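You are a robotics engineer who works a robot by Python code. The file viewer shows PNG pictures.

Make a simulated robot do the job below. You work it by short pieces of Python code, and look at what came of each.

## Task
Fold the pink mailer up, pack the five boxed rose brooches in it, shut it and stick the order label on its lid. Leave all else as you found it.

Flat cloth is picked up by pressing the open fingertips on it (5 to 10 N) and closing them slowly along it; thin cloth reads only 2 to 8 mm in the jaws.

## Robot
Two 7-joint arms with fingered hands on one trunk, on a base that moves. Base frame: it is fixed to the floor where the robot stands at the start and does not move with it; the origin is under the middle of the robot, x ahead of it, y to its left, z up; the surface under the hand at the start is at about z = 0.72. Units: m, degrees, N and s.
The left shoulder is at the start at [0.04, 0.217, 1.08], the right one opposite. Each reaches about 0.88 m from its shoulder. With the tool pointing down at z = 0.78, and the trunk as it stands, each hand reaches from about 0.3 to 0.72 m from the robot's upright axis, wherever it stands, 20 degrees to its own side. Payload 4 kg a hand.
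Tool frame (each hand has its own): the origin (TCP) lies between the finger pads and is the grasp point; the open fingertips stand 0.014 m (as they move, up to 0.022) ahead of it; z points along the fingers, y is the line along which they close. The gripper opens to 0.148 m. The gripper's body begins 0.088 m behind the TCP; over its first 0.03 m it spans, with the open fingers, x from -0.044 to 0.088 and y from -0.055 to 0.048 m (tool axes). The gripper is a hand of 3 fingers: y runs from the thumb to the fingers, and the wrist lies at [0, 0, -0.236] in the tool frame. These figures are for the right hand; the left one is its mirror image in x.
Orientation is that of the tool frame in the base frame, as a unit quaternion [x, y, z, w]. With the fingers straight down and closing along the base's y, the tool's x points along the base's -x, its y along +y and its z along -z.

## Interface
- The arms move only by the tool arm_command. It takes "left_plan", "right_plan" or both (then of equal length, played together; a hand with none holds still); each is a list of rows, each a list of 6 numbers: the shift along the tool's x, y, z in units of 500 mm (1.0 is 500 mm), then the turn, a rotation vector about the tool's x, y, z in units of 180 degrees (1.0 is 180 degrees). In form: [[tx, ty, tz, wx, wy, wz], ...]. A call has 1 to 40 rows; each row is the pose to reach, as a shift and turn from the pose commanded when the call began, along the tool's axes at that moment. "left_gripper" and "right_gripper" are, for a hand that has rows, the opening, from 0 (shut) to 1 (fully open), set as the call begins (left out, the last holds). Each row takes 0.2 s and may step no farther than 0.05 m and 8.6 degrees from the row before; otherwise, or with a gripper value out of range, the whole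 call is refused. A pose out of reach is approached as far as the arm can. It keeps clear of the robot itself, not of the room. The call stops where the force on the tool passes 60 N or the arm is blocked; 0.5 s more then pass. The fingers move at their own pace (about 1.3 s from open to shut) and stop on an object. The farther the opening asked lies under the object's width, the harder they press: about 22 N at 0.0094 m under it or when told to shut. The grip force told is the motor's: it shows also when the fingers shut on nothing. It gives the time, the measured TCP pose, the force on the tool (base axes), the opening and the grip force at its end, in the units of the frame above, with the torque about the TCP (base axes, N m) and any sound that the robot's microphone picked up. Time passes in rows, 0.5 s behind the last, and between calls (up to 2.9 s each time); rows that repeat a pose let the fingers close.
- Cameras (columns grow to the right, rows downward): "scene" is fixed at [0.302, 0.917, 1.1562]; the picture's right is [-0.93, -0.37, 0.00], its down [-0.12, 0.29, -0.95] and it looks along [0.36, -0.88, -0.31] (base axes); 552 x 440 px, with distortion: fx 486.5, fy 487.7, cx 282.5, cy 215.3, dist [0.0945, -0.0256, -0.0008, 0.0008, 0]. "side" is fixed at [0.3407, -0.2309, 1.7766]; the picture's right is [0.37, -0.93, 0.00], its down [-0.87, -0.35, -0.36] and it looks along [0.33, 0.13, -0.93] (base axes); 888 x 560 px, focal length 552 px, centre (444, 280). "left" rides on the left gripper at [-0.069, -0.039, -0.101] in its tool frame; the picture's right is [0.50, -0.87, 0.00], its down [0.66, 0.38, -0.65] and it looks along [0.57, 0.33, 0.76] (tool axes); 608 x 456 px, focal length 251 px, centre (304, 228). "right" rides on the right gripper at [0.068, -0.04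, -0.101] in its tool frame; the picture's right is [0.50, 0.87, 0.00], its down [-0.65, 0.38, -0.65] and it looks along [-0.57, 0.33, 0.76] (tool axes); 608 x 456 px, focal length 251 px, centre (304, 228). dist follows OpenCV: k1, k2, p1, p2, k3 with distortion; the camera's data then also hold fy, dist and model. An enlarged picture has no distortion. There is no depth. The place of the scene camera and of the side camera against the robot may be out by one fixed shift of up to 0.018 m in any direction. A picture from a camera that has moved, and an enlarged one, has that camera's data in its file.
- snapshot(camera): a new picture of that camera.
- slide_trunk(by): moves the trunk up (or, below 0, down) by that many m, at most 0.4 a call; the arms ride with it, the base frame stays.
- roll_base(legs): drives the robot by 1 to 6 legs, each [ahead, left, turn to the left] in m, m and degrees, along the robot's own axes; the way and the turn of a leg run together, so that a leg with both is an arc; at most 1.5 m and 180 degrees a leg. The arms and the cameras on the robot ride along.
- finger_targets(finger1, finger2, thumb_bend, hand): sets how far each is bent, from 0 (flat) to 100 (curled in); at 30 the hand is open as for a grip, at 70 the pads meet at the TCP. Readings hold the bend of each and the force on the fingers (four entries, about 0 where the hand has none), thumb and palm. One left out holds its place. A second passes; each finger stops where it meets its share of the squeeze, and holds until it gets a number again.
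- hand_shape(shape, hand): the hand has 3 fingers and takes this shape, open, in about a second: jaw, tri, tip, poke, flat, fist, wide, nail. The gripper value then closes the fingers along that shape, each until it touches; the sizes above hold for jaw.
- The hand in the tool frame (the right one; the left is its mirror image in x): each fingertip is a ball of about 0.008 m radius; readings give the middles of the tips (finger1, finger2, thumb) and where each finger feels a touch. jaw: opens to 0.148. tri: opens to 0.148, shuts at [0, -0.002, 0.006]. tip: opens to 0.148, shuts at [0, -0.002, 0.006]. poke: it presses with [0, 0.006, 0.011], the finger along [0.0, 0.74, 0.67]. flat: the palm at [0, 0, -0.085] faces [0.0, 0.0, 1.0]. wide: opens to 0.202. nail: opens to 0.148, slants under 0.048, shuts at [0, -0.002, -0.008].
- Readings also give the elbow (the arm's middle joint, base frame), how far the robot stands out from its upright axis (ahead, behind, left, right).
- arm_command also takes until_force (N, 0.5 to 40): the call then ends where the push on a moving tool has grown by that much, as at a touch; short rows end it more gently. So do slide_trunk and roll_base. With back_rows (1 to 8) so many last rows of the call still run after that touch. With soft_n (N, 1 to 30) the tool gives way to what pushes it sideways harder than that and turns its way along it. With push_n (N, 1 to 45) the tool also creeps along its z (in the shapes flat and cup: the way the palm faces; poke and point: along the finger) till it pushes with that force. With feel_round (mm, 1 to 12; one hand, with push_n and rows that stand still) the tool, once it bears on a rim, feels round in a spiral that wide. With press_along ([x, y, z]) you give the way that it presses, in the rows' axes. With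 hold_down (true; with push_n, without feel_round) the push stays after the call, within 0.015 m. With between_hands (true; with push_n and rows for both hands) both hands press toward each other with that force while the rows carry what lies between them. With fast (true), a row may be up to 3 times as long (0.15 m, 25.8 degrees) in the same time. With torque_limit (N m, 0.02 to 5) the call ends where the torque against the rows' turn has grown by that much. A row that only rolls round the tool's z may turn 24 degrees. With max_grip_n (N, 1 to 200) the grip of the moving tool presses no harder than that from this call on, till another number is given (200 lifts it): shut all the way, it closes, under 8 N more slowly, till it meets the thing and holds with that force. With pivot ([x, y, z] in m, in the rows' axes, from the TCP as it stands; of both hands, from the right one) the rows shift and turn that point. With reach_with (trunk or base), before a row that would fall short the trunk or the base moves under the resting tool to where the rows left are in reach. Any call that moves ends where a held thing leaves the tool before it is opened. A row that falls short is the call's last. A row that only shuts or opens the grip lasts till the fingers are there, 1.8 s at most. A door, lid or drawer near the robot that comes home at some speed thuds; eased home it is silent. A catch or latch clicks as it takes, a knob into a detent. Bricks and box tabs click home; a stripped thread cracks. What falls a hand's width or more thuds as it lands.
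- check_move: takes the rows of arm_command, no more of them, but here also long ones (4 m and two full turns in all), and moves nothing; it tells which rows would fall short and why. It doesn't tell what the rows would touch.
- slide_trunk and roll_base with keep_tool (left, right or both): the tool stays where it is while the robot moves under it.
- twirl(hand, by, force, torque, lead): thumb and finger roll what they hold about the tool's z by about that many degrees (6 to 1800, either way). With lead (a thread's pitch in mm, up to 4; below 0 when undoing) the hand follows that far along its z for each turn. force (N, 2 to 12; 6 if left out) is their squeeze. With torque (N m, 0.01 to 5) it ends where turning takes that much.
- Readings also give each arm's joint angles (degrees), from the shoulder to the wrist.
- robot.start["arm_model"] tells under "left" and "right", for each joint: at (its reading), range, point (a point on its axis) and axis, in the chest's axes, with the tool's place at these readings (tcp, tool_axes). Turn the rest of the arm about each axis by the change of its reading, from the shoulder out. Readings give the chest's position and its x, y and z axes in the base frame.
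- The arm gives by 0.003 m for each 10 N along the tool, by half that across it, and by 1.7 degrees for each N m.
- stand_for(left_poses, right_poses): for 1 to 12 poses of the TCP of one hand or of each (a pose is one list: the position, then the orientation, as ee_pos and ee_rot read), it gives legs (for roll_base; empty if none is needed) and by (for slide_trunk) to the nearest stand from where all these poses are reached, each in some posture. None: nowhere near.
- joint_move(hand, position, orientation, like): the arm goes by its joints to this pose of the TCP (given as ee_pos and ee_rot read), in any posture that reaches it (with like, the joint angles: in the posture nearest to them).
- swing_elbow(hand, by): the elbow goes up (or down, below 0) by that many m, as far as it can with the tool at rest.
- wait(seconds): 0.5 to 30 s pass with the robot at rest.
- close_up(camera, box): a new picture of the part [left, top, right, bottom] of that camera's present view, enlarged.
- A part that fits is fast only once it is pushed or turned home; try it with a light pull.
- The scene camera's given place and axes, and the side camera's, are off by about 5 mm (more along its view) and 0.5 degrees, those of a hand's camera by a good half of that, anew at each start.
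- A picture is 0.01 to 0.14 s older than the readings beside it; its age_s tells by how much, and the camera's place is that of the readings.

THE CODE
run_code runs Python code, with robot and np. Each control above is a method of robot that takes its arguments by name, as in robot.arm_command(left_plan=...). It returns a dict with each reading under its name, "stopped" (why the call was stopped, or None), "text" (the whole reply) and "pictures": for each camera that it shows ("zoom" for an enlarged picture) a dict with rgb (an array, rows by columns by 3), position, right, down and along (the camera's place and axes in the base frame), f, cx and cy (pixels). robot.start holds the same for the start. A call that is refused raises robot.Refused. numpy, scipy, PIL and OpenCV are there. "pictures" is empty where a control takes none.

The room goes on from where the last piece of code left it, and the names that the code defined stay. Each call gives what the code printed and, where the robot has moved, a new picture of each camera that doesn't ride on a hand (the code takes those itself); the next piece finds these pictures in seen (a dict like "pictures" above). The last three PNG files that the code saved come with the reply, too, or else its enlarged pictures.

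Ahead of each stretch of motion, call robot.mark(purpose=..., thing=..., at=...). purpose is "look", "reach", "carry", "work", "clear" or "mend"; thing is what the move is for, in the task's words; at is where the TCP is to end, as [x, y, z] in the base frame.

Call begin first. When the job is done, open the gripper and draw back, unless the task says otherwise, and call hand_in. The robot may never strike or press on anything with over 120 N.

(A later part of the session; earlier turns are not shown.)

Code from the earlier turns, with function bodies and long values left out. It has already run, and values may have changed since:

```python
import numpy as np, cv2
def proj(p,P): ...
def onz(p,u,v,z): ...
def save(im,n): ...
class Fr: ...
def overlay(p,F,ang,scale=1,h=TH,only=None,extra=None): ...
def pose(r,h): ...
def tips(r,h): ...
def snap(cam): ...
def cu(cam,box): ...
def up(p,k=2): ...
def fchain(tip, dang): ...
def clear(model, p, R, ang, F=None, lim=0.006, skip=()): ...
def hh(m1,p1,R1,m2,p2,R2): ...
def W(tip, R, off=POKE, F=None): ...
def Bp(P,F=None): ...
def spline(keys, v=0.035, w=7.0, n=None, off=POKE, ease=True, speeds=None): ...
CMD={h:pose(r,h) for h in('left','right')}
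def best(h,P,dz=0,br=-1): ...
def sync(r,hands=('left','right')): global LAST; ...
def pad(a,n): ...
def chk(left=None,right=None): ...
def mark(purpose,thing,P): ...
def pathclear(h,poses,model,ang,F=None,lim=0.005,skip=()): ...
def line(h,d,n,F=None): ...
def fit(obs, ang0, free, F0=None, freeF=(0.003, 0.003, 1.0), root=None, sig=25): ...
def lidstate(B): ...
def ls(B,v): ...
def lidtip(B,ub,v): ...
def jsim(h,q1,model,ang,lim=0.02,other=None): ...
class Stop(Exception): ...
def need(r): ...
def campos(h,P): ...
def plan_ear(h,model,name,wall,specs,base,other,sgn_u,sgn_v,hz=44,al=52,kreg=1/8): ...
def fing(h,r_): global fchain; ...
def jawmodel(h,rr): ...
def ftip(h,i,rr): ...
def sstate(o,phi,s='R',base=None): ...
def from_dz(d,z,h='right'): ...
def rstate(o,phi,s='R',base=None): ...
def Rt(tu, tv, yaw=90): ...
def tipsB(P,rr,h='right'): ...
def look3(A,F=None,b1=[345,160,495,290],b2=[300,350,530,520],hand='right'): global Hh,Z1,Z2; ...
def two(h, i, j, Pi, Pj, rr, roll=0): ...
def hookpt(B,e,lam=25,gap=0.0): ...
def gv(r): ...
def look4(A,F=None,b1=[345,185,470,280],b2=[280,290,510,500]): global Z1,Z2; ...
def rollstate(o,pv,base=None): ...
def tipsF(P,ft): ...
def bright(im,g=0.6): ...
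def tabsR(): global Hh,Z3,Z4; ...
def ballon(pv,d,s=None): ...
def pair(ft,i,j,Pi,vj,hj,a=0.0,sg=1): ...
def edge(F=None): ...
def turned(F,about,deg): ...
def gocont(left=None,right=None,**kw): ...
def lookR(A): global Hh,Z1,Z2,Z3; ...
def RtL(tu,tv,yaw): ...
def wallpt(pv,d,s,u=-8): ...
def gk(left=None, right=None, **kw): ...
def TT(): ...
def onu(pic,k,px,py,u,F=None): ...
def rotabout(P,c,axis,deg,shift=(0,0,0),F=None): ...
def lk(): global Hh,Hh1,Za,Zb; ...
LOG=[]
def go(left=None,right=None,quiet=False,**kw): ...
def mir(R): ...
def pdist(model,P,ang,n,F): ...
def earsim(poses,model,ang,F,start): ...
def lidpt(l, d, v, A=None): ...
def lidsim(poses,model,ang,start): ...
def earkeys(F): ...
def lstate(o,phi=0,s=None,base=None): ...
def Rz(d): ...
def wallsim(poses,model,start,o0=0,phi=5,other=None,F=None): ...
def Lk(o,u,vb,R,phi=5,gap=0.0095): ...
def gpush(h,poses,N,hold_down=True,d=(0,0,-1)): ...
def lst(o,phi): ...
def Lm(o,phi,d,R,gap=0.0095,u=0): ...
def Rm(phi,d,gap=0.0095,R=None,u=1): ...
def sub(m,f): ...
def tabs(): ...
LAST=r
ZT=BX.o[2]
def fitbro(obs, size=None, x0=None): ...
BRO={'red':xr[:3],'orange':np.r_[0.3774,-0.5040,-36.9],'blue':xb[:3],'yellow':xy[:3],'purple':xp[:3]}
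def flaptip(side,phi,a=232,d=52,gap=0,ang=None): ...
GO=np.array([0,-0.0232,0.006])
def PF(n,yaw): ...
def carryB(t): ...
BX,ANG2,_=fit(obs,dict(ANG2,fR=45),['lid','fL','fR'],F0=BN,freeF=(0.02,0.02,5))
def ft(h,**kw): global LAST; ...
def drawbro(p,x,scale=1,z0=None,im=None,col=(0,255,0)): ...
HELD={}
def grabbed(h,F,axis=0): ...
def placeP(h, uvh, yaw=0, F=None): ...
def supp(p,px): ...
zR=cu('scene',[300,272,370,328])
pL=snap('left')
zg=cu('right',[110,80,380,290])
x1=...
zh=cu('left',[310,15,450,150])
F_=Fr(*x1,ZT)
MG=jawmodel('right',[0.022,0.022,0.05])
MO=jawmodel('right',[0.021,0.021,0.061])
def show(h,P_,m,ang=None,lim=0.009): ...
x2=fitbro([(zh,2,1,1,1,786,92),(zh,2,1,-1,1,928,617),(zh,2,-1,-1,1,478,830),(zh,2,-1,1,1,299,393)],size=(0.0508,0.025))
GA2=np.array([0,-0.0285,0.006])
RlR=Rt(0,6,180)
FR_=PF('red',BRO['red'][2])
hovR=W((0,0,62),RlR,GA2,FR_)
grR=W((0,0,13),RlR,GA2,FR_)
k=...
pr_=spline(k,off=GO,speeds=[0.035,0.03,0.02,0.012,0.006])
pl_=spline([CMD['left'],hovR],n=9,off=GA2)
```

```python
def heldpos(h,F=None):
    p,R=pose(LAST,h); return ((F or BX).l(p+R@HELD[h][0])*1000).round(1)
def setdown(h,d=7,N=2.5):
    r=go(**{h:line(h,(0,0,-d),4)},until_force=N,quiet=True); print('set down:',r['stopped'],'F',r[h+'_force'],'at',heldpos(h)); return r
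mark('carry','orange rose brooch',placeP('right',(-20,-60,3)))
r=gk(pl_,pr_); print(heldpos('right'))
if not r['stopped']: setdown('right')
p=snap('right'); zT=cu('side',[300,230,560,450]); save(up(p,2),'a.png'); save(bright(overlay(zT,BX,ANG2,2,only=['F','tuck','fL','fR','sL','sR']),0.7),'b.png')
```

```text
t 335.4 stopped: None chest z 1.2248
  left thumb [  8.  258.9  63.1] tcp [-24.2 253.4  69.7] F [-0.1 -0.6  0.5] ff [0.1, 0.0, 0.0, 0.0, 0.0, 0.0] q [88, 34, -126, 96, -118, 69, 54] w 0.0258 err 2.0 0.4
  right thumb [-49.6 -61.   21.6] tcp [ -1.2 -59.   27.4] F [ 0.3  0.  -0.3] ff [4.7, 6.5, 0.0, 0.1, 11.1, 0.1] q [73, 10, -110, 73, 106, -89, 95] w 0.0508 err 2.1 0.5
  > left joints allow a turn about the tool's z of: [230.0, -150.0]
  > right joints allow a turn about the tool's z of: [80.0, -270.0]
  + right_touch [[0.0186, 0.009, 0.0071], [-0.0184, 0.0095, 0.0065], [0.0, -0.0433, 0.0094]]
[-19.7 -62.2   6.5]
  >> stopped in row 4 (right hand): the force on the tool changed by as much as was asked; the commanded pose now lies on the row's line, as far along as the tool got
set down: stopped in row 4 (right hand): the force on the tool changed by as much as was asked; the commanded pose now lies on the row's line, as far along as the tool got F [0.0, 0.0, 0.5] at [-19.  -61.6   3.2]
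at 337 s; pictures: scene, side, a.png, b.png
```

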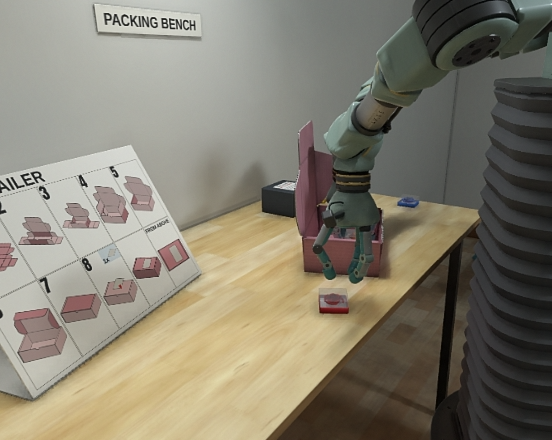

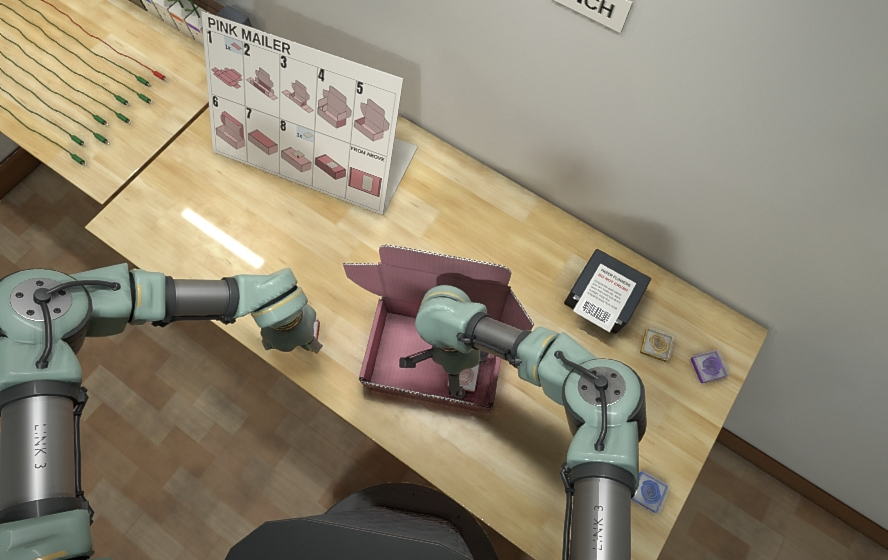

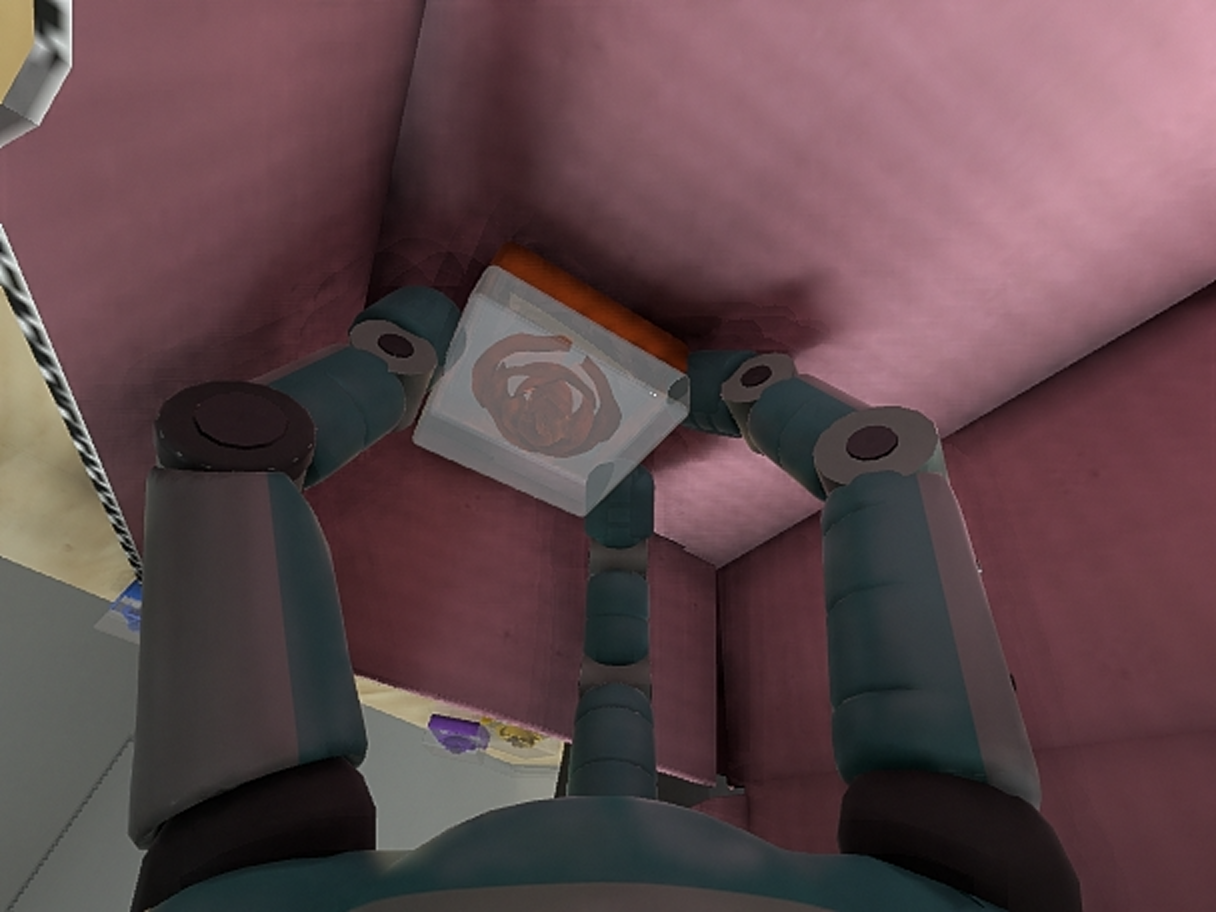

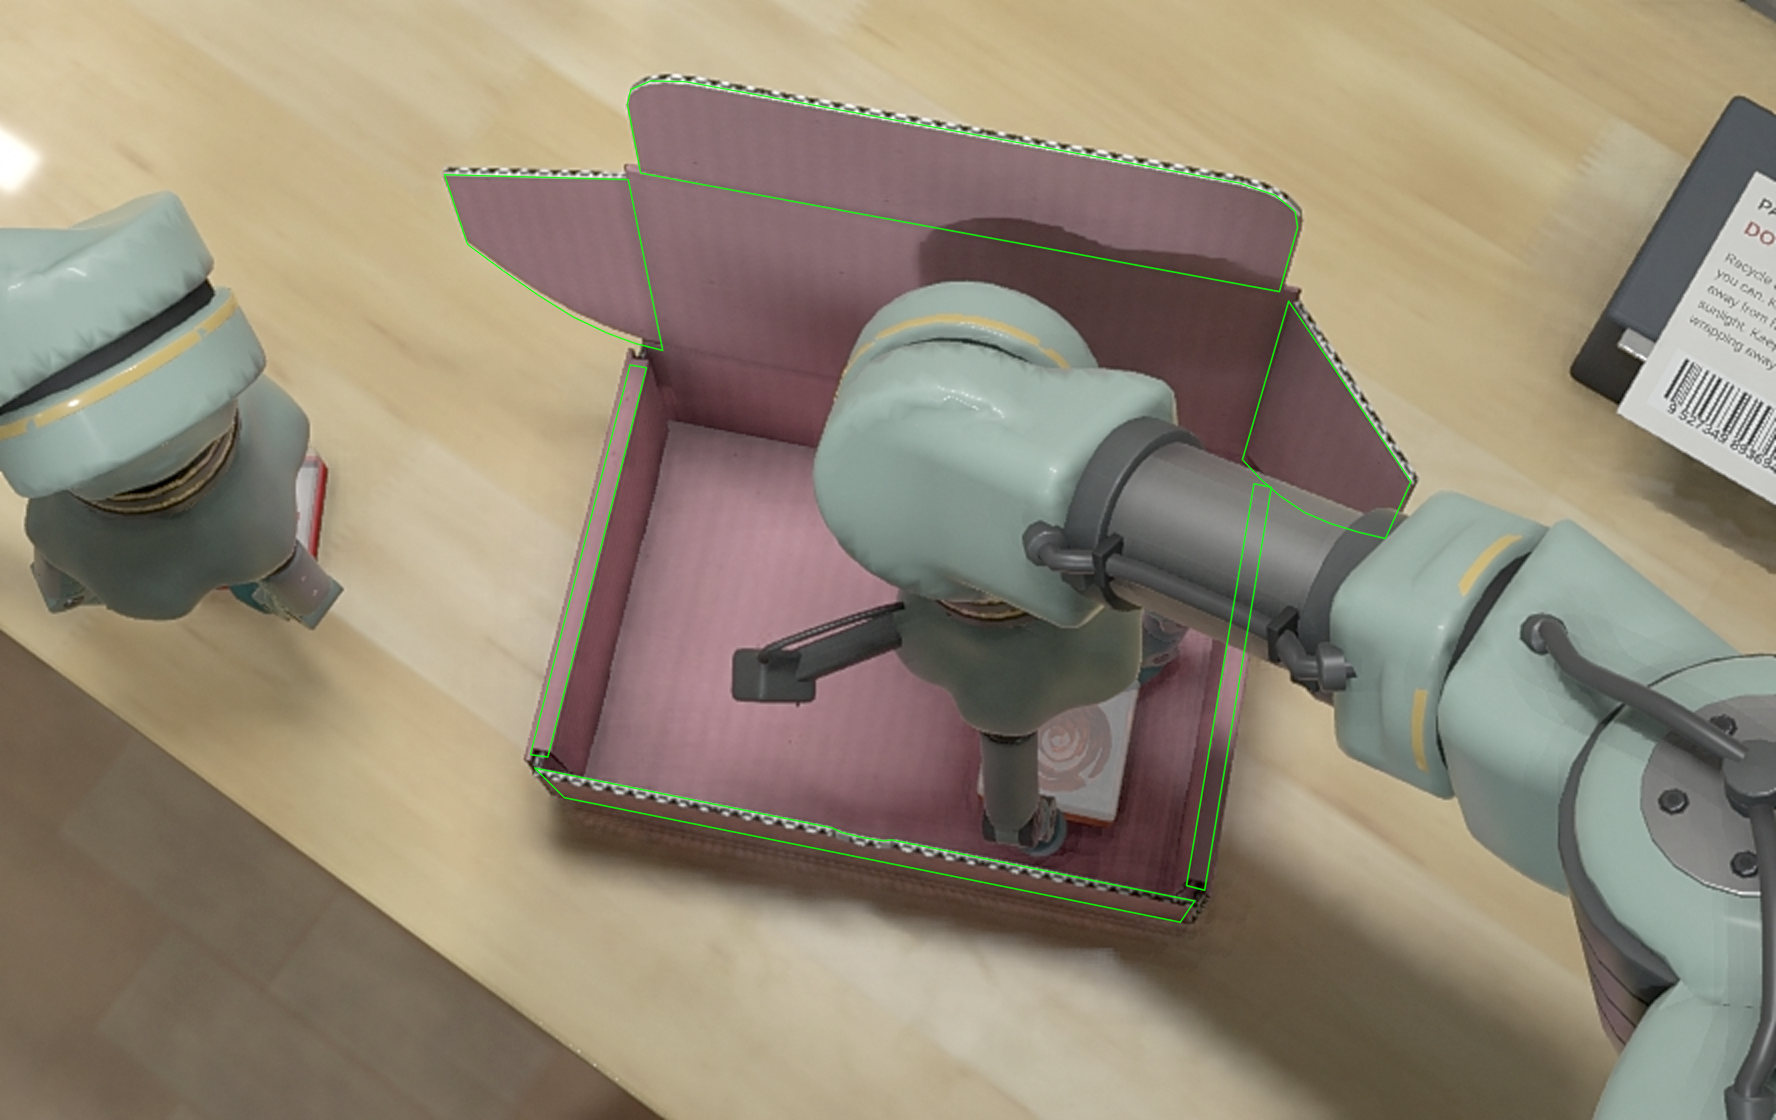

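```python
mark('clear','orange rose brooch',CMD['right'])
ft('right',thumb_bend=42)
mark('mend','red rose brooch',grR)
ft('left',finger1=65,finger2=65,thumb_bend=38); sync(LAST)
RrB=Rt(0,0,0); FB=PF('blue',BRO['blue'][2]); hovB=W((0,0,62),RrB,GA2,FB); grB=W((0,0,13),RrB,GA2,FB)
k=[CMD['right'],placeP('right',(-16.5,-60.5,9)),placeP('right',(-14,-57,40)),placeP('right',(-18,-62,92)),placeP('right',(-40,-170,104)),hovB]
pr_=spline(k,off=GO,speeds=[0.004,0.015,0.028,0.04,0.045])
pl_=spline([CMD['left'],W((0,0,35),RlR,GA2,FR_),grR],n=8,off=GA2); pl_=[CMD['left']]*3+pl_
print(len(pr_),chk(pl_,pr_)); print({k_:v for k_,v in pathclear('right',pr_,MO,ANG2,lim=0.008).items() if not k_.startswith(('table','base','e','o'))})
mark('reach','blue rose brooch',hovB)
r=gk(pl_,pr_)
print('tips in piece frame',(FR_.l(tips(LAST,'left'))*1000).round(1).tolist())
zT=cu('side',[300,230,560,450]); save(bright(overlay(zT,BX,ANG2,2,only=['F','tuck','fL','fR','sL','sR']),0.7),'b.png')
save(np.concatenate([drawbro(snap('left'),BRO['red'],1.5),drawbro(snap('right'),BRO['blue'],1.5)],1),'a.png')
```

```text
right bend [63.0, 66.0, 41.0] ff [0.1, 0.0, 0.0, 0.0, 0.0, 0.0] tips [[17.4, 9.6, 5.7], [-15.5, 6.2, 4.4], [-0.5, -64.5, 6.4]] stopped None
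left bend [65.0, 65.0, 39.0] ff [0.1, 0.0, 0.0, 0.0, 0.0, 0.1] tips [[-15.1, 9.4, 5.6], [13.8, 9.1, 5.8], [0.5, -70.0, 5.5]] stopped None
18 every row is in reach
left fingertips at the last pose, as now bent (base frame): [[0.481, 0.121, 0.734], [0.491, 0.093, 0.731], [0.561, 0.133, 0.732]]
right fingertips at the last pose, as now bent (base frame): [[0.523, -0.568, 0.781], [0.514, -0.601, 0.783], [0.449, -0.575, 0.781]]
{'F:thmid': (4.3, 0), 'F:thdist': (5.2, 0), 'F:thprox': (2.3, 0), 'F:thtip': (4.8, 0), 'iR:f2prox': (6.8, 0)}
t 344.7 stopped: None chest z 1.2241
  left thumb [ 44.8 264.7  14.5] tcp [-24.4 253.9  19.9] F [0.2 0.3 0.4] ff [0.1, 0.1, 0.1, 0.0, 0.1, 0.0] q [81, 32, -126, 89, -119, 65, 54] w 0.0649 err 1.1 0.3
  right thumb [-191.1 -409.1   60.5] tcp [-134.6 -428.7   65.7] F [0.1 0.8 0.5] ff [0.0, 0.1, 0.0, 0.0, 0.0, 0.1] q [72, 76, -108, 108, 91, -68, 77] w 0.0577 err 4.2 0.6
  > left joints allow a turn about the tool's z of: [230.0, -150.0]
  > right joints allow a turn about the tool's z of: [90.0, -250.0]
tips in piece frame [[-38.3, 14.6, 15.9], [-38.1, -14.1, 12.7], [41.0, -1.3, 14.5]]
at 345 s; pictures: scene, side, b.png, a.png
```

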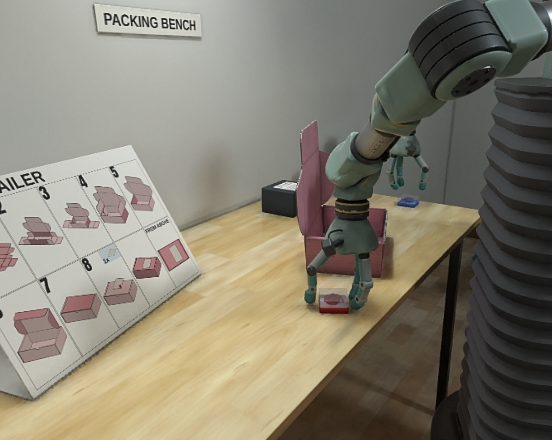

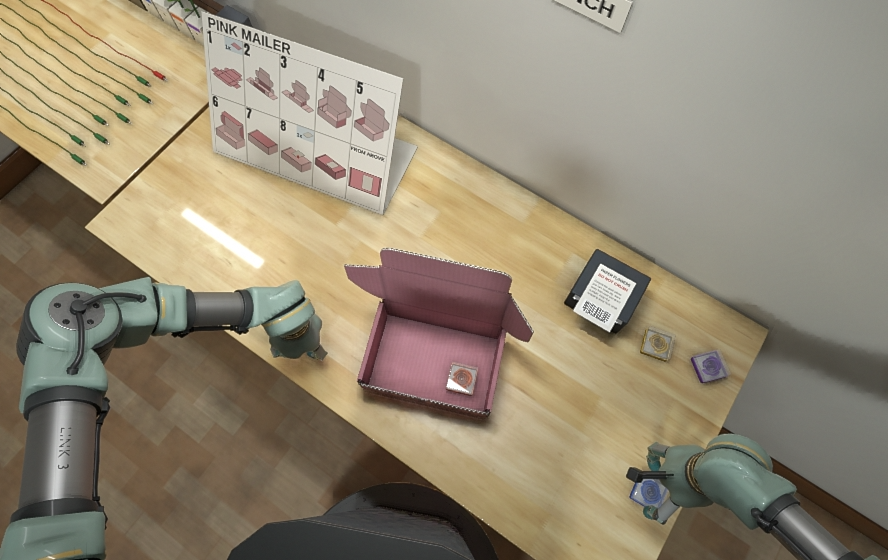

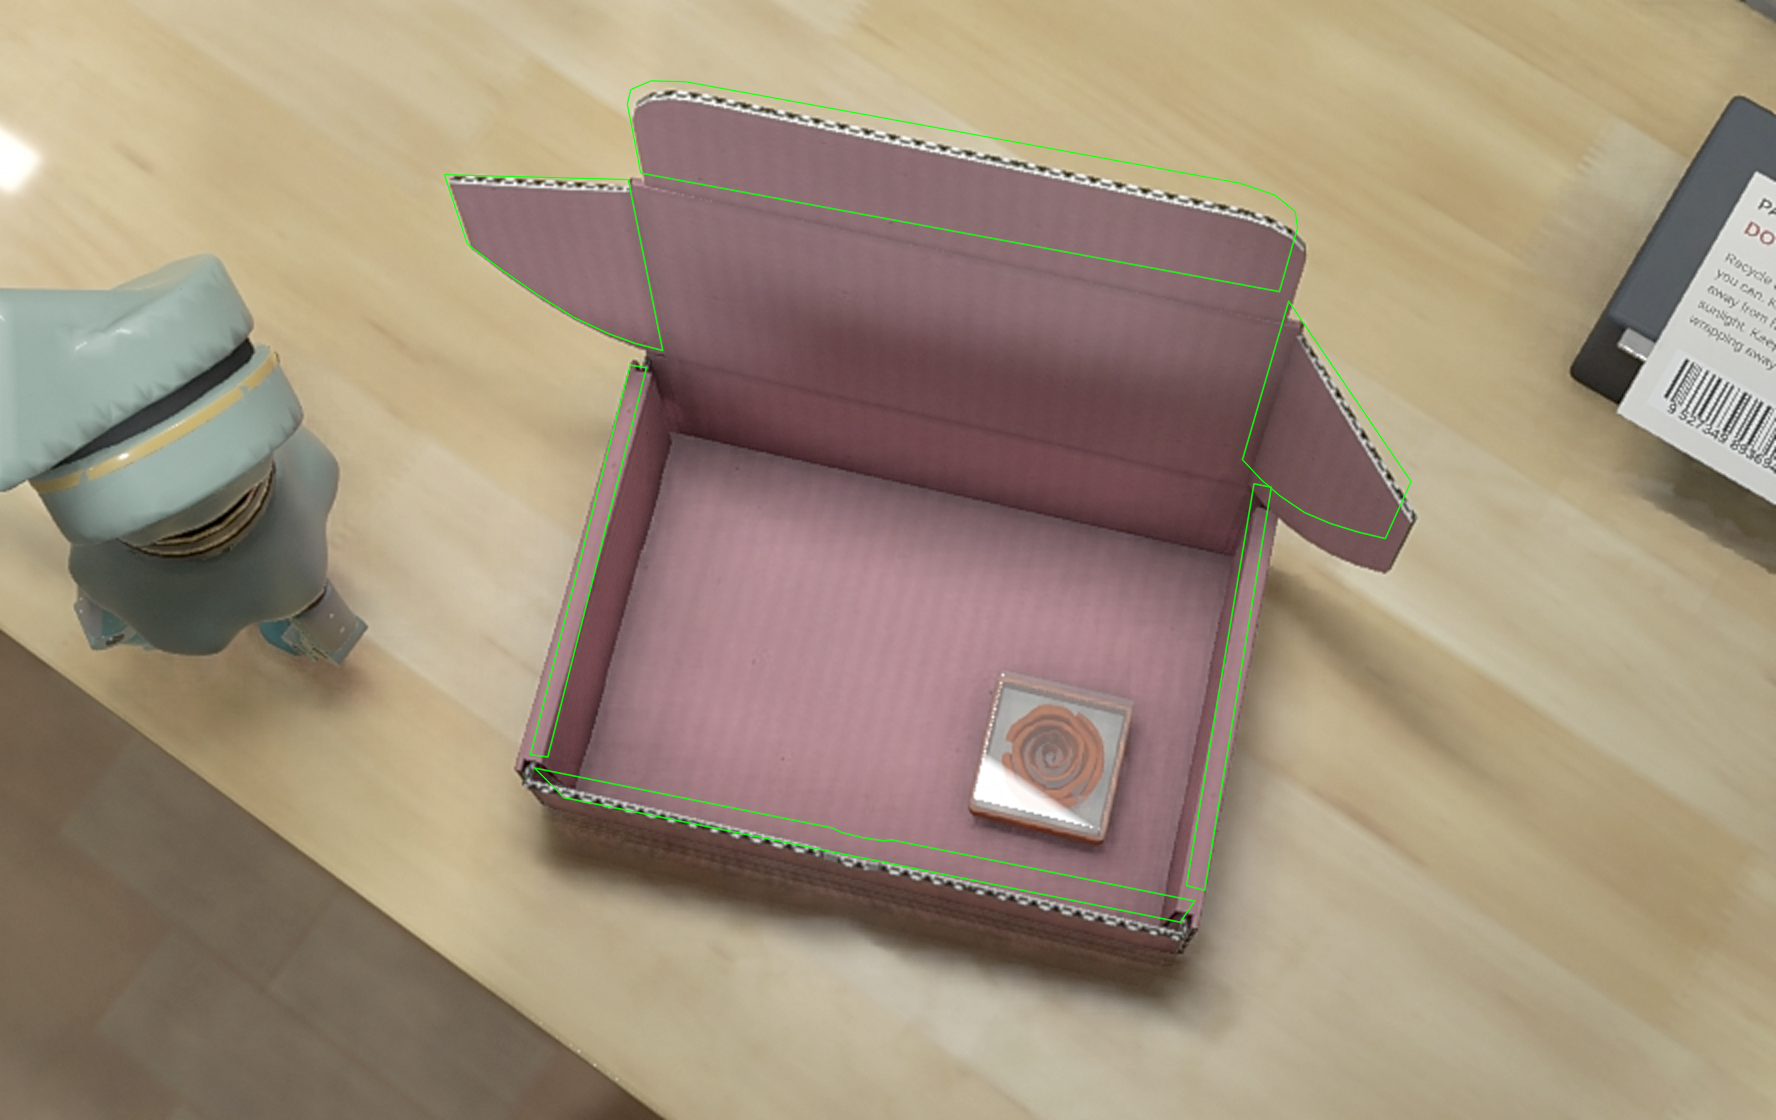

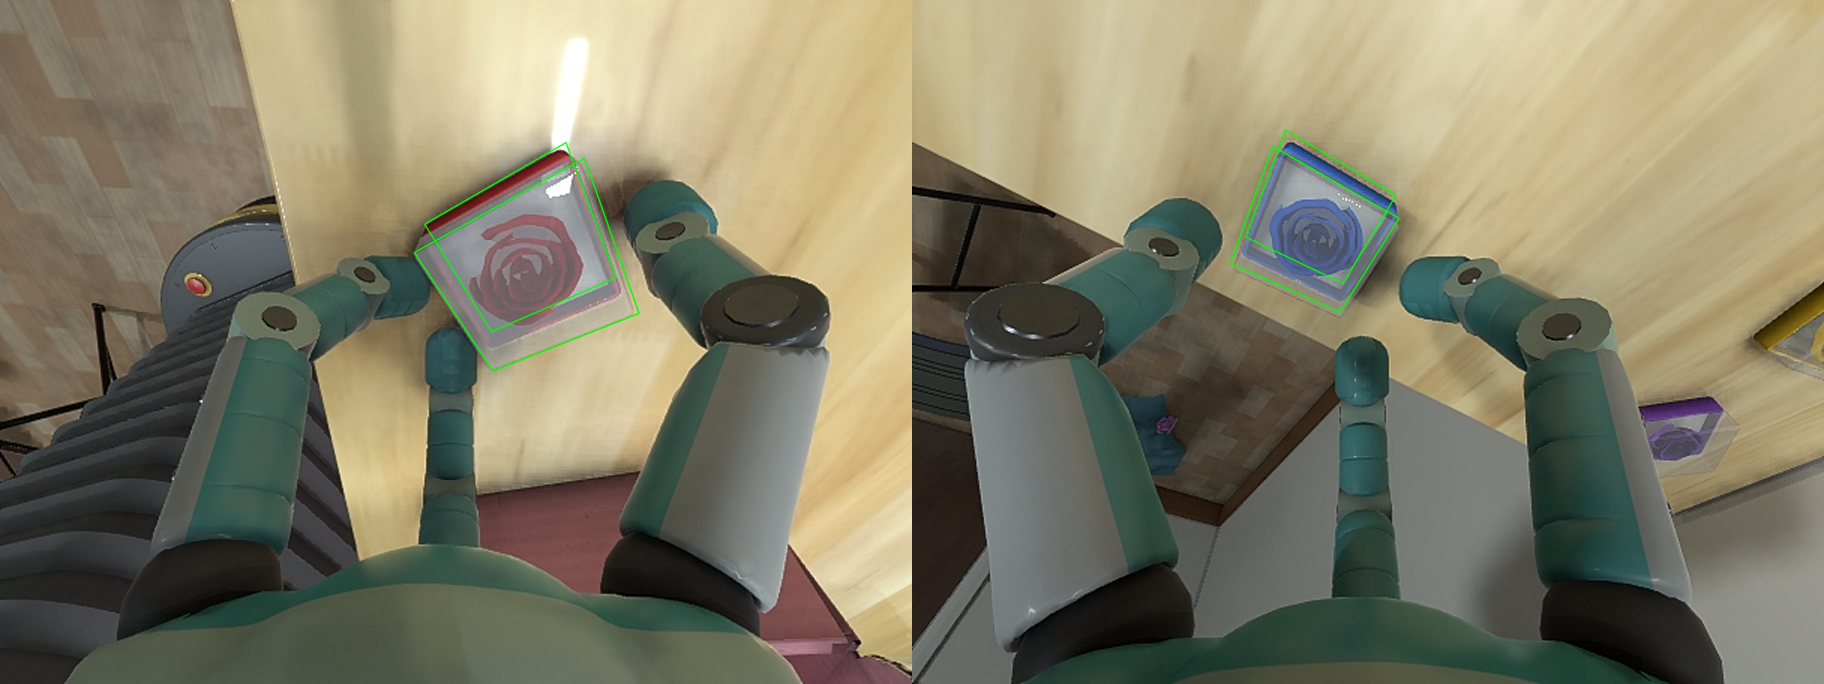

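```python
mark('mend','red rose brooch',CMD['left'])
ft('left',thumb_bend=56); grabbed('left',FR_)
mark('reach','blue rose brooch',grB)
ft('right',finger1=65,finger2=65,thumb_bend=38); sync(LAST)
obs=[(zT,2,'F',-150.6,117,1.5,524,782),(zT,2,'F',-150.6,-117,1.5,1188,937),(zT,2,'oR',77.6,-195,0,1276,513),
(zT,2,'lid',298.5,108.7,1.5,631,179),(zT,2,'lid',298.5,-108.7,1.5,1301,322),(zT,2,'fL',268.7,174,1.5,448,178),(zT,2,'fR',268.7,-174,1.5,1416,518)]
BX,ANG2,_=fit(obs,ANG2,['lid','fL','fR'],freeF=(0.02,0.02,5)); print(BX.o,BX.a)
def inbox(z,px,h=0.028): return (np.mean([BX.l(onz(z,x/2,y/2,ZT+h)) for x,y in px],0)*1000).round(1)
print('orange',inbox(zT,[(1000,671),(1136,699),(1106,833),(971,803)]))
MGl=jawmodel('left',[0.019,0.019,0.052]); MOl=jawmodel('left',[0.017,0.017,0.06])
for uv in [(-17,60),(-19,58)]:
    P_=placeP('left',(*uv,3)); print(uv,show('left',P_,MGl),show('left',P_,MOl),best('left',P_,br=1))
```

```text
left bend [64.0, 64.0, 48.0] ff [5.7, 6.3, 0.0, 0.1, 11.9, 0.0] tips [[-15.7, 12.3, 6.2], [14.8, 11.9, 5.9], [0.1, -51.8, 6.6]] stopped None
held shift [-9.2  0.   0. ] tips [[-41.3, 15.3, 15.5], [-41.0, -15.1, 12.7], [22.8, -0.7, 13.6]]
right bend [65.0, 65.0, 39.0] ff [0.1, 0.0, 0.1, 0.0, 0.0, 0.0] tips [[15.4, 8.3, 6.7], [-14.6, 8.9, 4.8], [0.2, -68.3, 6.6]] stopped None
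shift [-8.1  0.   0. ] turn -1.74 {'B': 85.7, 'lid': -0.2, 'fR': 41.5, 'F': 87.5, 'eFR': 90.0, 'eBR': 90.0, 'eFL': 90.0, 'eBL': 90.0, 'oR': 90.0, 'sR': 82.0, 'iR': 98.0, 'oL': 90.0, 'sL': 80.0, 'iL': 100.0, 'fL': -0.3} res mm [-0.1, 0.6, -2.3, 0.3, 1.2, -1.6, 0.7, 0.2, -0.9, 0.3, 1.4, 0.3, -0.5, -0.8]
[ 0.55634464 -0.13814271  0.71928545] 8.778324781180483
orange [-17.  -60.1  28. ]
Traceback (most recent call last):
  File "code243", line 10, in <module>
    MGl=jawmodel('left',[0.019,0.019,0.052]); MOl=jawmodel('left',[0.017,0.017,0.06])
  File "code66", line 10, in jawmodel
    sx=1 if h=='right' else -1; m=handmodel(h,'poke'); keep=~np.array([n[:2] in('f1','f2','th') for n in m[2]])
                                  ~~~~~~~~~^^^^^^^^^^
  File "code15", line 21, in handmodel
    if shape=='poke': ch=[fchain((0.018,-0.030),105)]*2+[fchain((-0.003,0.0053),48)]
                          ~~~~~~^^^^^^^^^^^^^^^^^^^^
  File "code15", line 15, in fchain
    d=np.linalg.norm(dip-b); l1,l2=0.053,0.034; d=min(d,l1+l2-1e-6)
                     ~~~^~
TypeError: unsupported operand type(s) for -: 'float' and 'Fr'
at 347 s; pictures: scene, side
```

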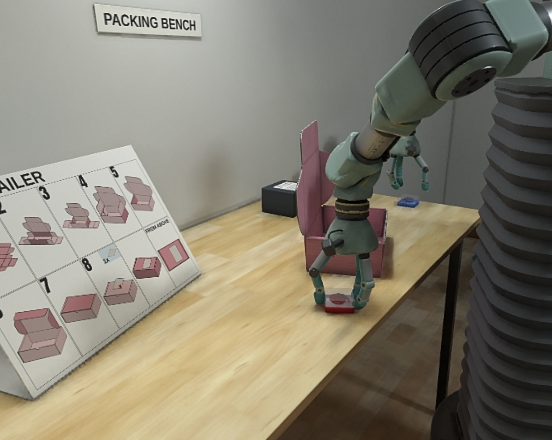

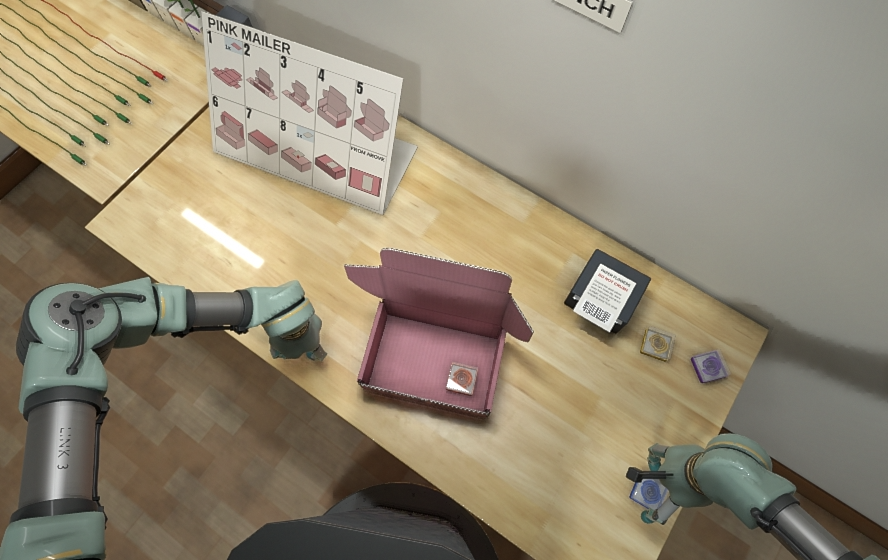

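```python
FBl=FB; FB=np.array([0.036,-0.089])
print((np.array(fchain((0.018,0.006),np.interp(0.018,[0.008,0.036,0.082],[32,22,-14])))*1000).round().tolist())
MGl=jawmodel('left',[0.019,0.019,0.052]); MOl=jawmodel('left',[0.017,0.017,0.06])
for uv in [(-17,60),(-19,58)]:
    P_=placeP('left',(*uv,3)); print(uv,show('left',P_,MGl),show('left',P_,MOl),best('left',P_,br=1))
k=[CMD['left'],placeP('left',(-9,0,25),0,FR_),placeP('left',(-25,215,92)),placeP('left',(-20,140,104)),placeP('left',(-11,54,94)),placeP('left',(-11,52,45)),placeP('left',(-16,58,16)),placeP('left',(-18,60,7))]
pl_=spline(k,off=GO,speeds=[0.014,0.03,0.035,0.03,0.02,0.012,0.006])
pr_=spline([CMD['right'],W((0,0,35),RrB,GA2,FBl),grB],n=8,off=GA2)
print(len(pl_),chk(pl_,pr_)); print({k_:v for k_,v in pathclear('left',pl_,MGl,ANG2,lim=0.008).items() if not k_.startswith(('table','base','e'))})
print([(BX.l(P_[0]+P_[1]@HELD['left'][0])*1000).round().tolist() for P_ in pl_])
```

```text
[[36.0, -89.0], [50.0, -38.0], [28.0, -12.0], [18.0, 6.0]]
(-17, 60) {'F:f2prox': 5.0, 'F:f1prox': 5.7, 'F:f2mid': 8.5, 'sL:f1prox': 7.7, 'iL:f1prox': 3.3, 'iL:f1mid': 8.4} {'F:f2prox': 5.7, 'F:f1prox': 6.4, 'sL:f1prox': 8.8, 'iL:f1prox': 4.5} ([74, 11, -114, 84, -130, 81, 55], 33)
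(-19, 58) {'F:f2prox': 3.0, 'F:f1prox': 3.7, 'F:f1mid': 7.2, 'F:f2mid': 6.5, 'iL:f1prox': 5.3} {'F:f2prox': 3.7, 'F:f1prox': 4.4, 'F:f1mid': 7.9, 'F:f2mid': 7.3, 'iL:f1prox': 6.5} ([74, 10, -114, 85, -130, 81, 55], 33)
19 every row is in reach
left fingertips at the last pose, as now bent (base frame): [[0.498, -0.072, 0.74], [0.502, -0.101, 0.737], [0.562, -0.077, 0.737]]
right fingertips at the last pose, as now bent (base frame): [[0.524, -0.573, 0.734], [0.521, -0.602, 0.735], [0.445, -0.577, 0.734]]
{'F:f2prox': (4.1, 18), 'iL:f1prox': (3.3, 18), 'F:f1prox': (4.9, 18), 'sL:f1prox': (5.8, 16), 'F:f2mid': (7.7, 18)}
[[-5.0, 258.0, 3.0], [-5.0, 258.0, 13.0], [-5.0, 258.0, 28.0], [-11.0, 249.0, 54.0], [-20.0, 231.0, 80.0], [-26.0, 209.0, 94.0], [-24.0, 176.0, 101.0], [-20.0, 142.0, 104.0], [-17.0, 107.0, 103.0], [-13.0, 73.0, 100.0], [-11.0, 55.0, 95.0], [-11.0, 53.0, 82.0], [-11.0, 52.0, 59.0], [-11.0, 52.0, 42.0], [-13.0, 54.0, 29.0], [-15.0, 57.0, 19.0], [-17.0, 59.0, 12.0], [-18.0, 60.0, 8.0], [-18.0, 60.0, 7.0]]
at 347 s; pictures: scene, side
```

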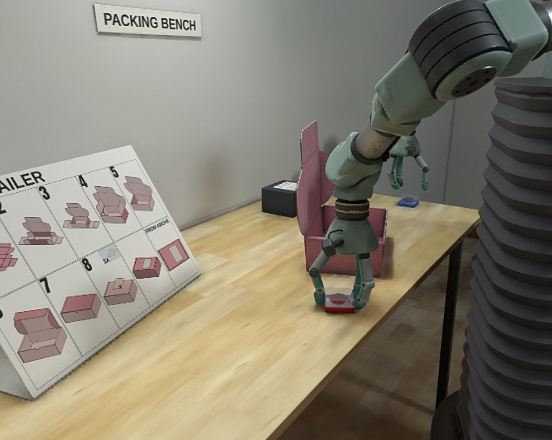

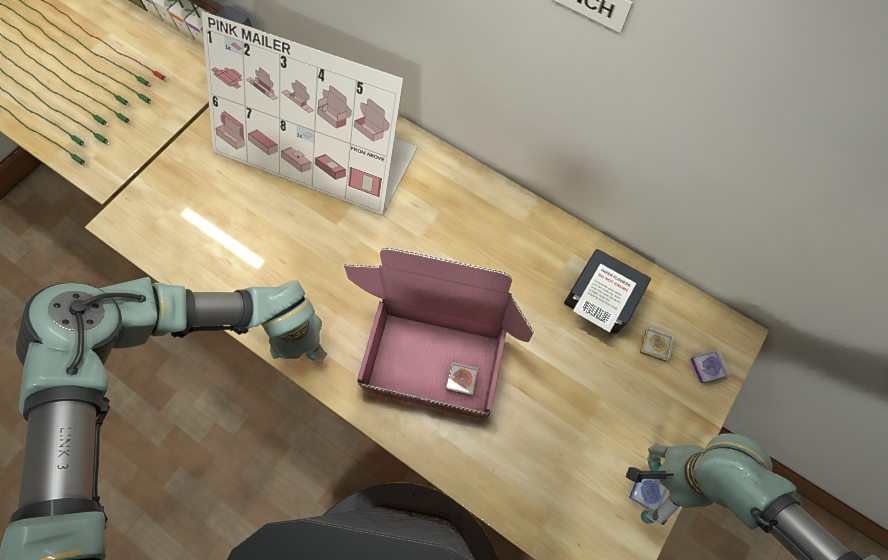

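```python
k[-1]=placeP('left',(-19.5,59,7)); k[-2]=placeP('left',(-17,57,16))
pl_=spline(k,off=GO,speeds=[0.014,0.03,0.035,0.03,0.02,0.012,0.006])
mark('carry','red rose brooch',placeP('left',(-19.5,59,3)))
r=gk(pl_,pr_); print(heldpos('left'))
if not r['stopped']: setdown('left')
print('blue tips',(FBl.l(tips(LAST,'right'))*1000).round(1).tolist())
save(np.concatenate([up(snap('left'),1.5),drawbro(snap('right'),BRO['blue'],1.5)],1),'a.png')
```

```text
t 351.1 stopped: None chest z 1.2251
  left thumb [14.8 57.8 18. ] tcp [-37.   57.3  24.4] F [ 0.   0.2 -0.3] ff [6.0, 5.9, 0.1, 0.0, 11.7, 0.0] q [79, 8, -123, 86, -122, 72, 61] w 0.0493 err 3.6 0.4
  right thumb [-178.6 -415.    13.5] tcp [-110.9 -435.5   19.1] F [ 0.6  0.1 -0.1] ff [0.1, 0.1, 0.1, 0.1, 0.0, 0.0] q [66, 72, -109, 102, 86, -60, 76] w 0.0643 err 1.2 0.1
  > left joints allow a turn about the tool's z of: [240.0, -140.0]
  > right joints allow a turn about the tool's z of: [90.0, -240.0]
  + left_touch [[-0.0146, 0.0059, 0.0054], [0.0153, 0.0061, 0.0058], [-0.0006, -0.0451, 0.007]]
[-17.1  58.4   4.4]
  >> stopped in row 4 (left hand): the force on the tool changed by as much as was asked; the commanded pose now lies on the row's line, as far along as the tool got
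set down: stopped in row 4 (left hand): the force on the tool changed by as much as was asked; the commanded pose now lies on the row's line, as far along as the tool got F [1.4, 0.4, 0.0] at [-16.8  58.3   1.6]
blue tips [[36.9, 14.3, 12.3], [37.5, -15.7, 14.2], [-42.1, -0.9, 13.4]]
at 352 s; pictures: scene, side, a.png
```

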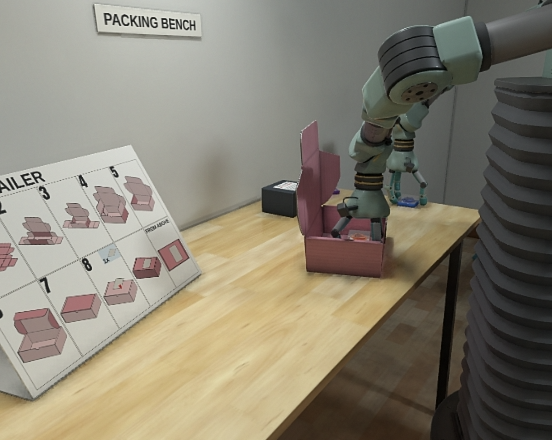

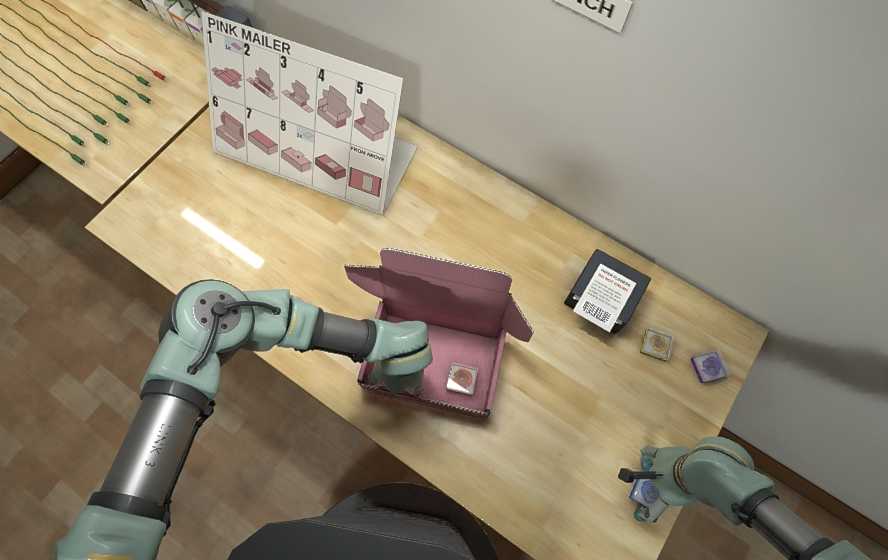

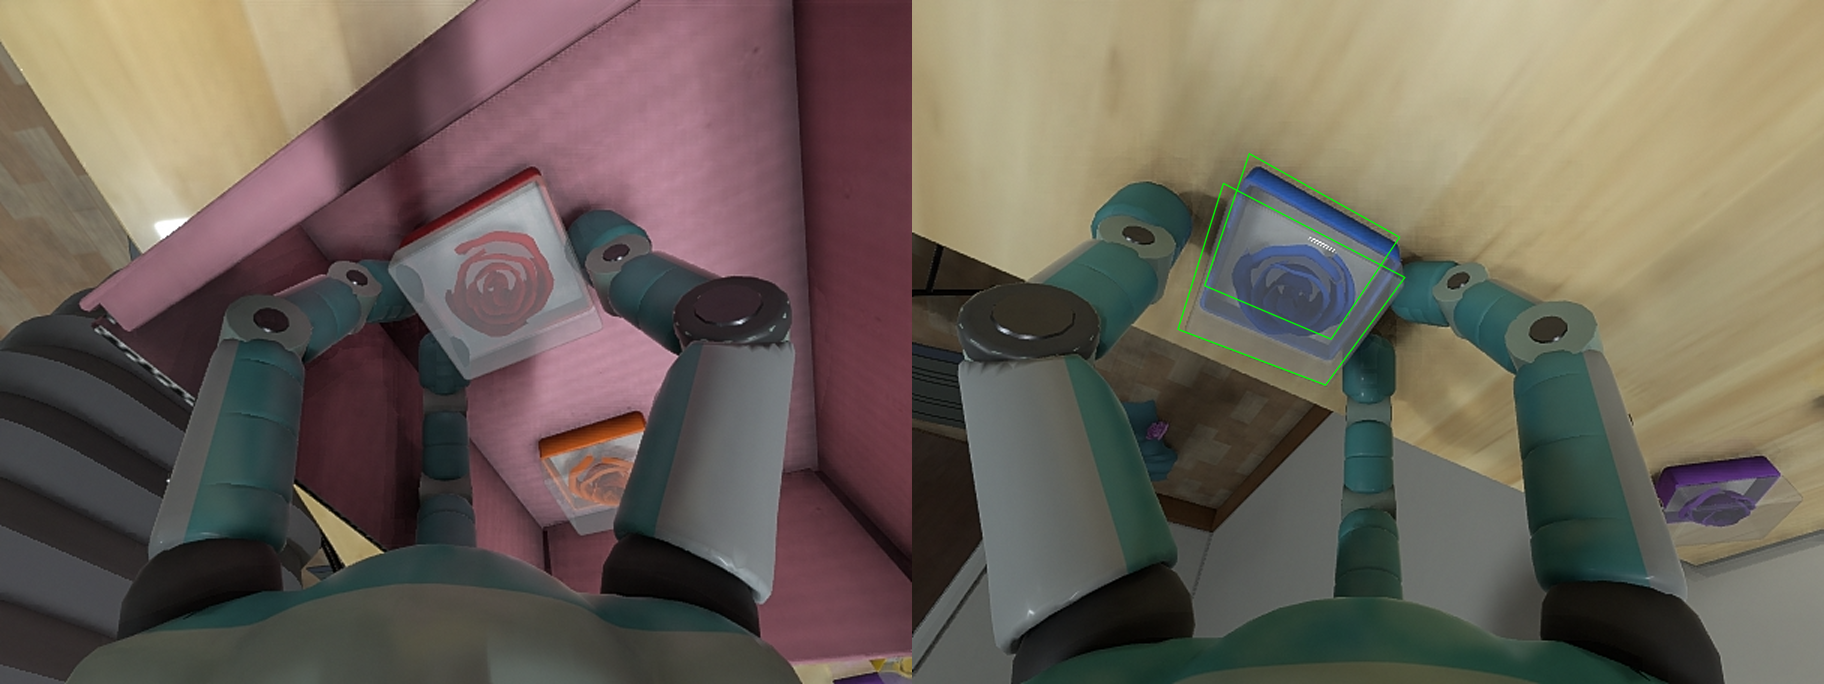

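```python
mark('clear','red rose brooch',CMD['left'])
ft('left',thumb_bend=42)
mark('reach','blue rose brooch',CMD['right'])
ft('right',thumb_bend=56); grabbed('right',FBl); sync(LAST)
MGr=jawmodel('right',[0.019,0.019,0.052]); MOr=jawmodel('right',[0.017,0.017,0.06])
for uv in [(-16,0),(-18,0)]:
    P_=placeP('right',(*uv,3)); print(uv,show('right',P_,MGr),show('right',P_,MOr),best('right',P_))
P0=heldpos('left')
waitL=W((-45,235,120),Rt(0,0,215),np.zeros(3))
k=[CMD['left'],placeP('left',(P0[0]-1.5,P0[1]-1,9)),placeP('left',(P0[0]-1.5,P0[1]-3,30)),placeP('left',(-12,56,60)),placeP('left',(-14,70,96)),placeP('left',(-25,150,104)),waitL]
pl_=spline(k,off=GO,speeds=[0.004,0.014,0.022,0.028,0.04,0.035])
k=[CMD['right'],placeP('right',(9,0,25),0,FBl),placeP('right',(-90,-330,95)),placeP('right',(-35,-160,104)),placeP('right',(-11,-14,100)),placeP('right',(-9,0,80)),placeP('right',(-11,0,42))]
pr_=spline(k,off=GO,speeds=[0.012,0.035,0.045,0.04,0.02,0.018])
print(len(pl_),len(pr_),chk(pl_,pr_))
flt=lambda d:{k_:v for k_,v in d.items() if not k_.startswith(('table','base','e'))}
print(flt(pathclear('left',pl_,MOl,ANG2,lim=0.006)),flt(pathclear('right',pr_,MGr,ANG2,lim=0.008)))
n=max(len(pl_),len(pr_)); print(min(hh(MOl,*a,MGr,*b) for a,b in zip(pad(pl_,n),pad(pr_,n))))
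```

```text
left bend [65.0, 67.0, 43.0] ff [0.0, 1.0, 0.0, 0.0, 1.3, 0.1] tips [[-15.4, 8.5, 5.7], [14.3, 4.9, 4.5], [0.7, -61.2, 6.4]] stopped None
right bend [64.0, 64.0, 50.0] ff [6.1, 6.7, 0.0, 0.0, 13.1, 0.1] tips [[14.6, 12.6, 6.4], [-15.3, 11.2, 7.1], [-0.2, -50.7, 7.9]] stopped None
held shift [9.1 0.  0. ] tips [[41.2, 13.5, 13.1], [39.7, -16.4, 12.4], [-22.2, -1.3, 11.6]]
(-16, 0) {'F:thmid': 7.7, 'F:thprox': 4.2} {'F:thmid': 4.9, 'F:thprox': 2.8} ([65, 10, -97, 74, 94, -87, 97], 33)
(-18, 0) {'F:thmid': 5.7, 'F:thprox': 2.2} {'F:thmid': 2.9, 'F:thdist': 7.1, 'F:thprox': 0.9, 'F:thtip': 7.3} ([65, 10, -97, 74, 94, -87, 98], 33)
16 19 every row is in reach
left fingertips at the last pose, as now bent (base frame): [[0.46, 0.093, 0.834], [0.483, 0.075, 0.835], [0.521, 0.131, 0.833]]
right fingertips at the last pose, as now bent (base frame): [[0.575, -0.121, 0.774], [0.579, -0.151, 0.773], [0.515, -0.146, 0.772]]
{'F:f2prox': (4.3, 2), 'F:f1prox': (5.1, 1)} {}
(87, 'f2prox', 'cam')
at 355 s; pictures: scene, side
```

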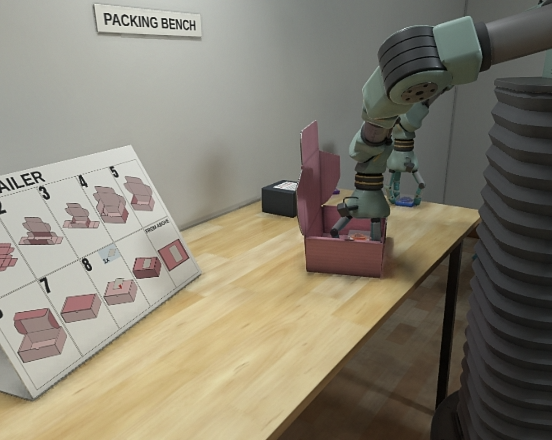

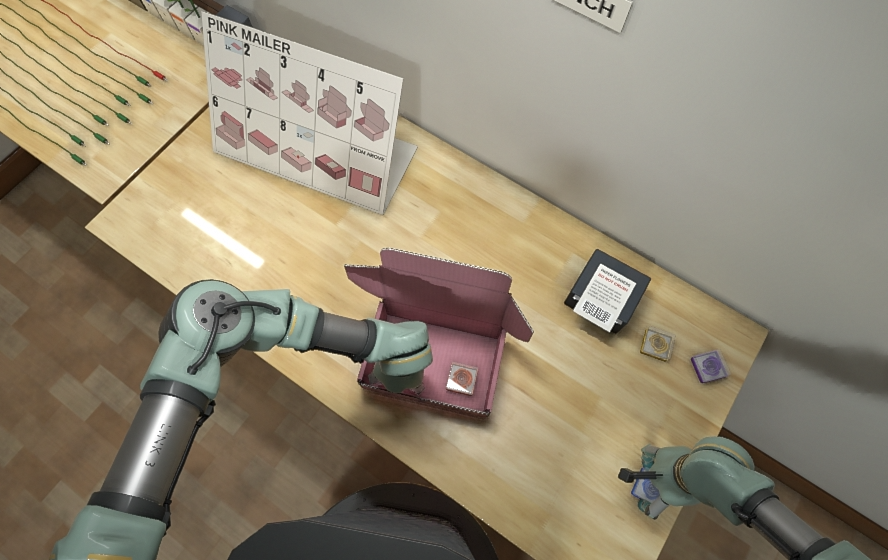

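```python
print(LAST['left_finger forces'],LAST['left_bend'],LAST['left_fingertips'])
if max(LAST['left_finger forces'])>0.4:
    mark('clear','red rose brooch',CMD['left']); ft('left',thumb_bend=38)
mark('carry','blue rose brooch',placeP('right',(-16,0,3)))
r=gk(pl_,pr_); print(heldpos('right'))
zT=cu('side',[300,230,560,450]); save(bright(overlay(zT,BX,ANG2,2,only=['F','tuck','fL','fR','sL','sR']),0.7),'b.png')
p=snap('right'); im=up(p,2)
for uv in [(-17,-60),(-14,58)]:
    c=BX.w(np.r_[uv,0]/1000); im=drawbro(p,(c[0],c[1],BX.a),2,ZT+0.003,im)
save(im,'a.png')
```

```text
[0.0, 0.4, 0.0, 0.0, 0.3, 0.0] [65.0, 67.0, 44.0] [[-0.0154, 0.0085, 0.0057], [0.0139, 0.0045, 0.0047], [0.0002, -0.062, 0.0064]]
t 360.4 stopped: None chest z 1.2256
  left thumb [  3.1 270.  112.4] tcp [-46.1 235.6 119.3] F [-0.4  0.2 -0.7] ff [0.0, 0.1, 0.0, 0.1, 0.0, 0.0] q [90, 41, -118, 107, -120, 74, 79] w 0.055 err 1.5 0.3
  right thumb [-43.3  -0.5  52.8] tcp [ 7.4 -0.2 60.8] F [ 0.2 -0.  -0.8] ff [6.3, 6.3, 0.0, 0.1, 12.5, 0.1] q [74, 11, -106, 80, 101, -82, 100] w 0.0492 err 1.5 0.3
  > left joints allow a turn about the tool's z of: [260.0, -130.0]
  > right joints allow a turn about the tool's z of: [90.0, -270.0]
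  + right_touch [[0.0138, 0.0073, 0.0064], [-0.0142, 0.0075, 0.0068], [-0.0001, -0.0446, 0.0074]]
[-11.9   0.9  41.2]
at 360 s; pictures: scene, side, b.png, a.png
```

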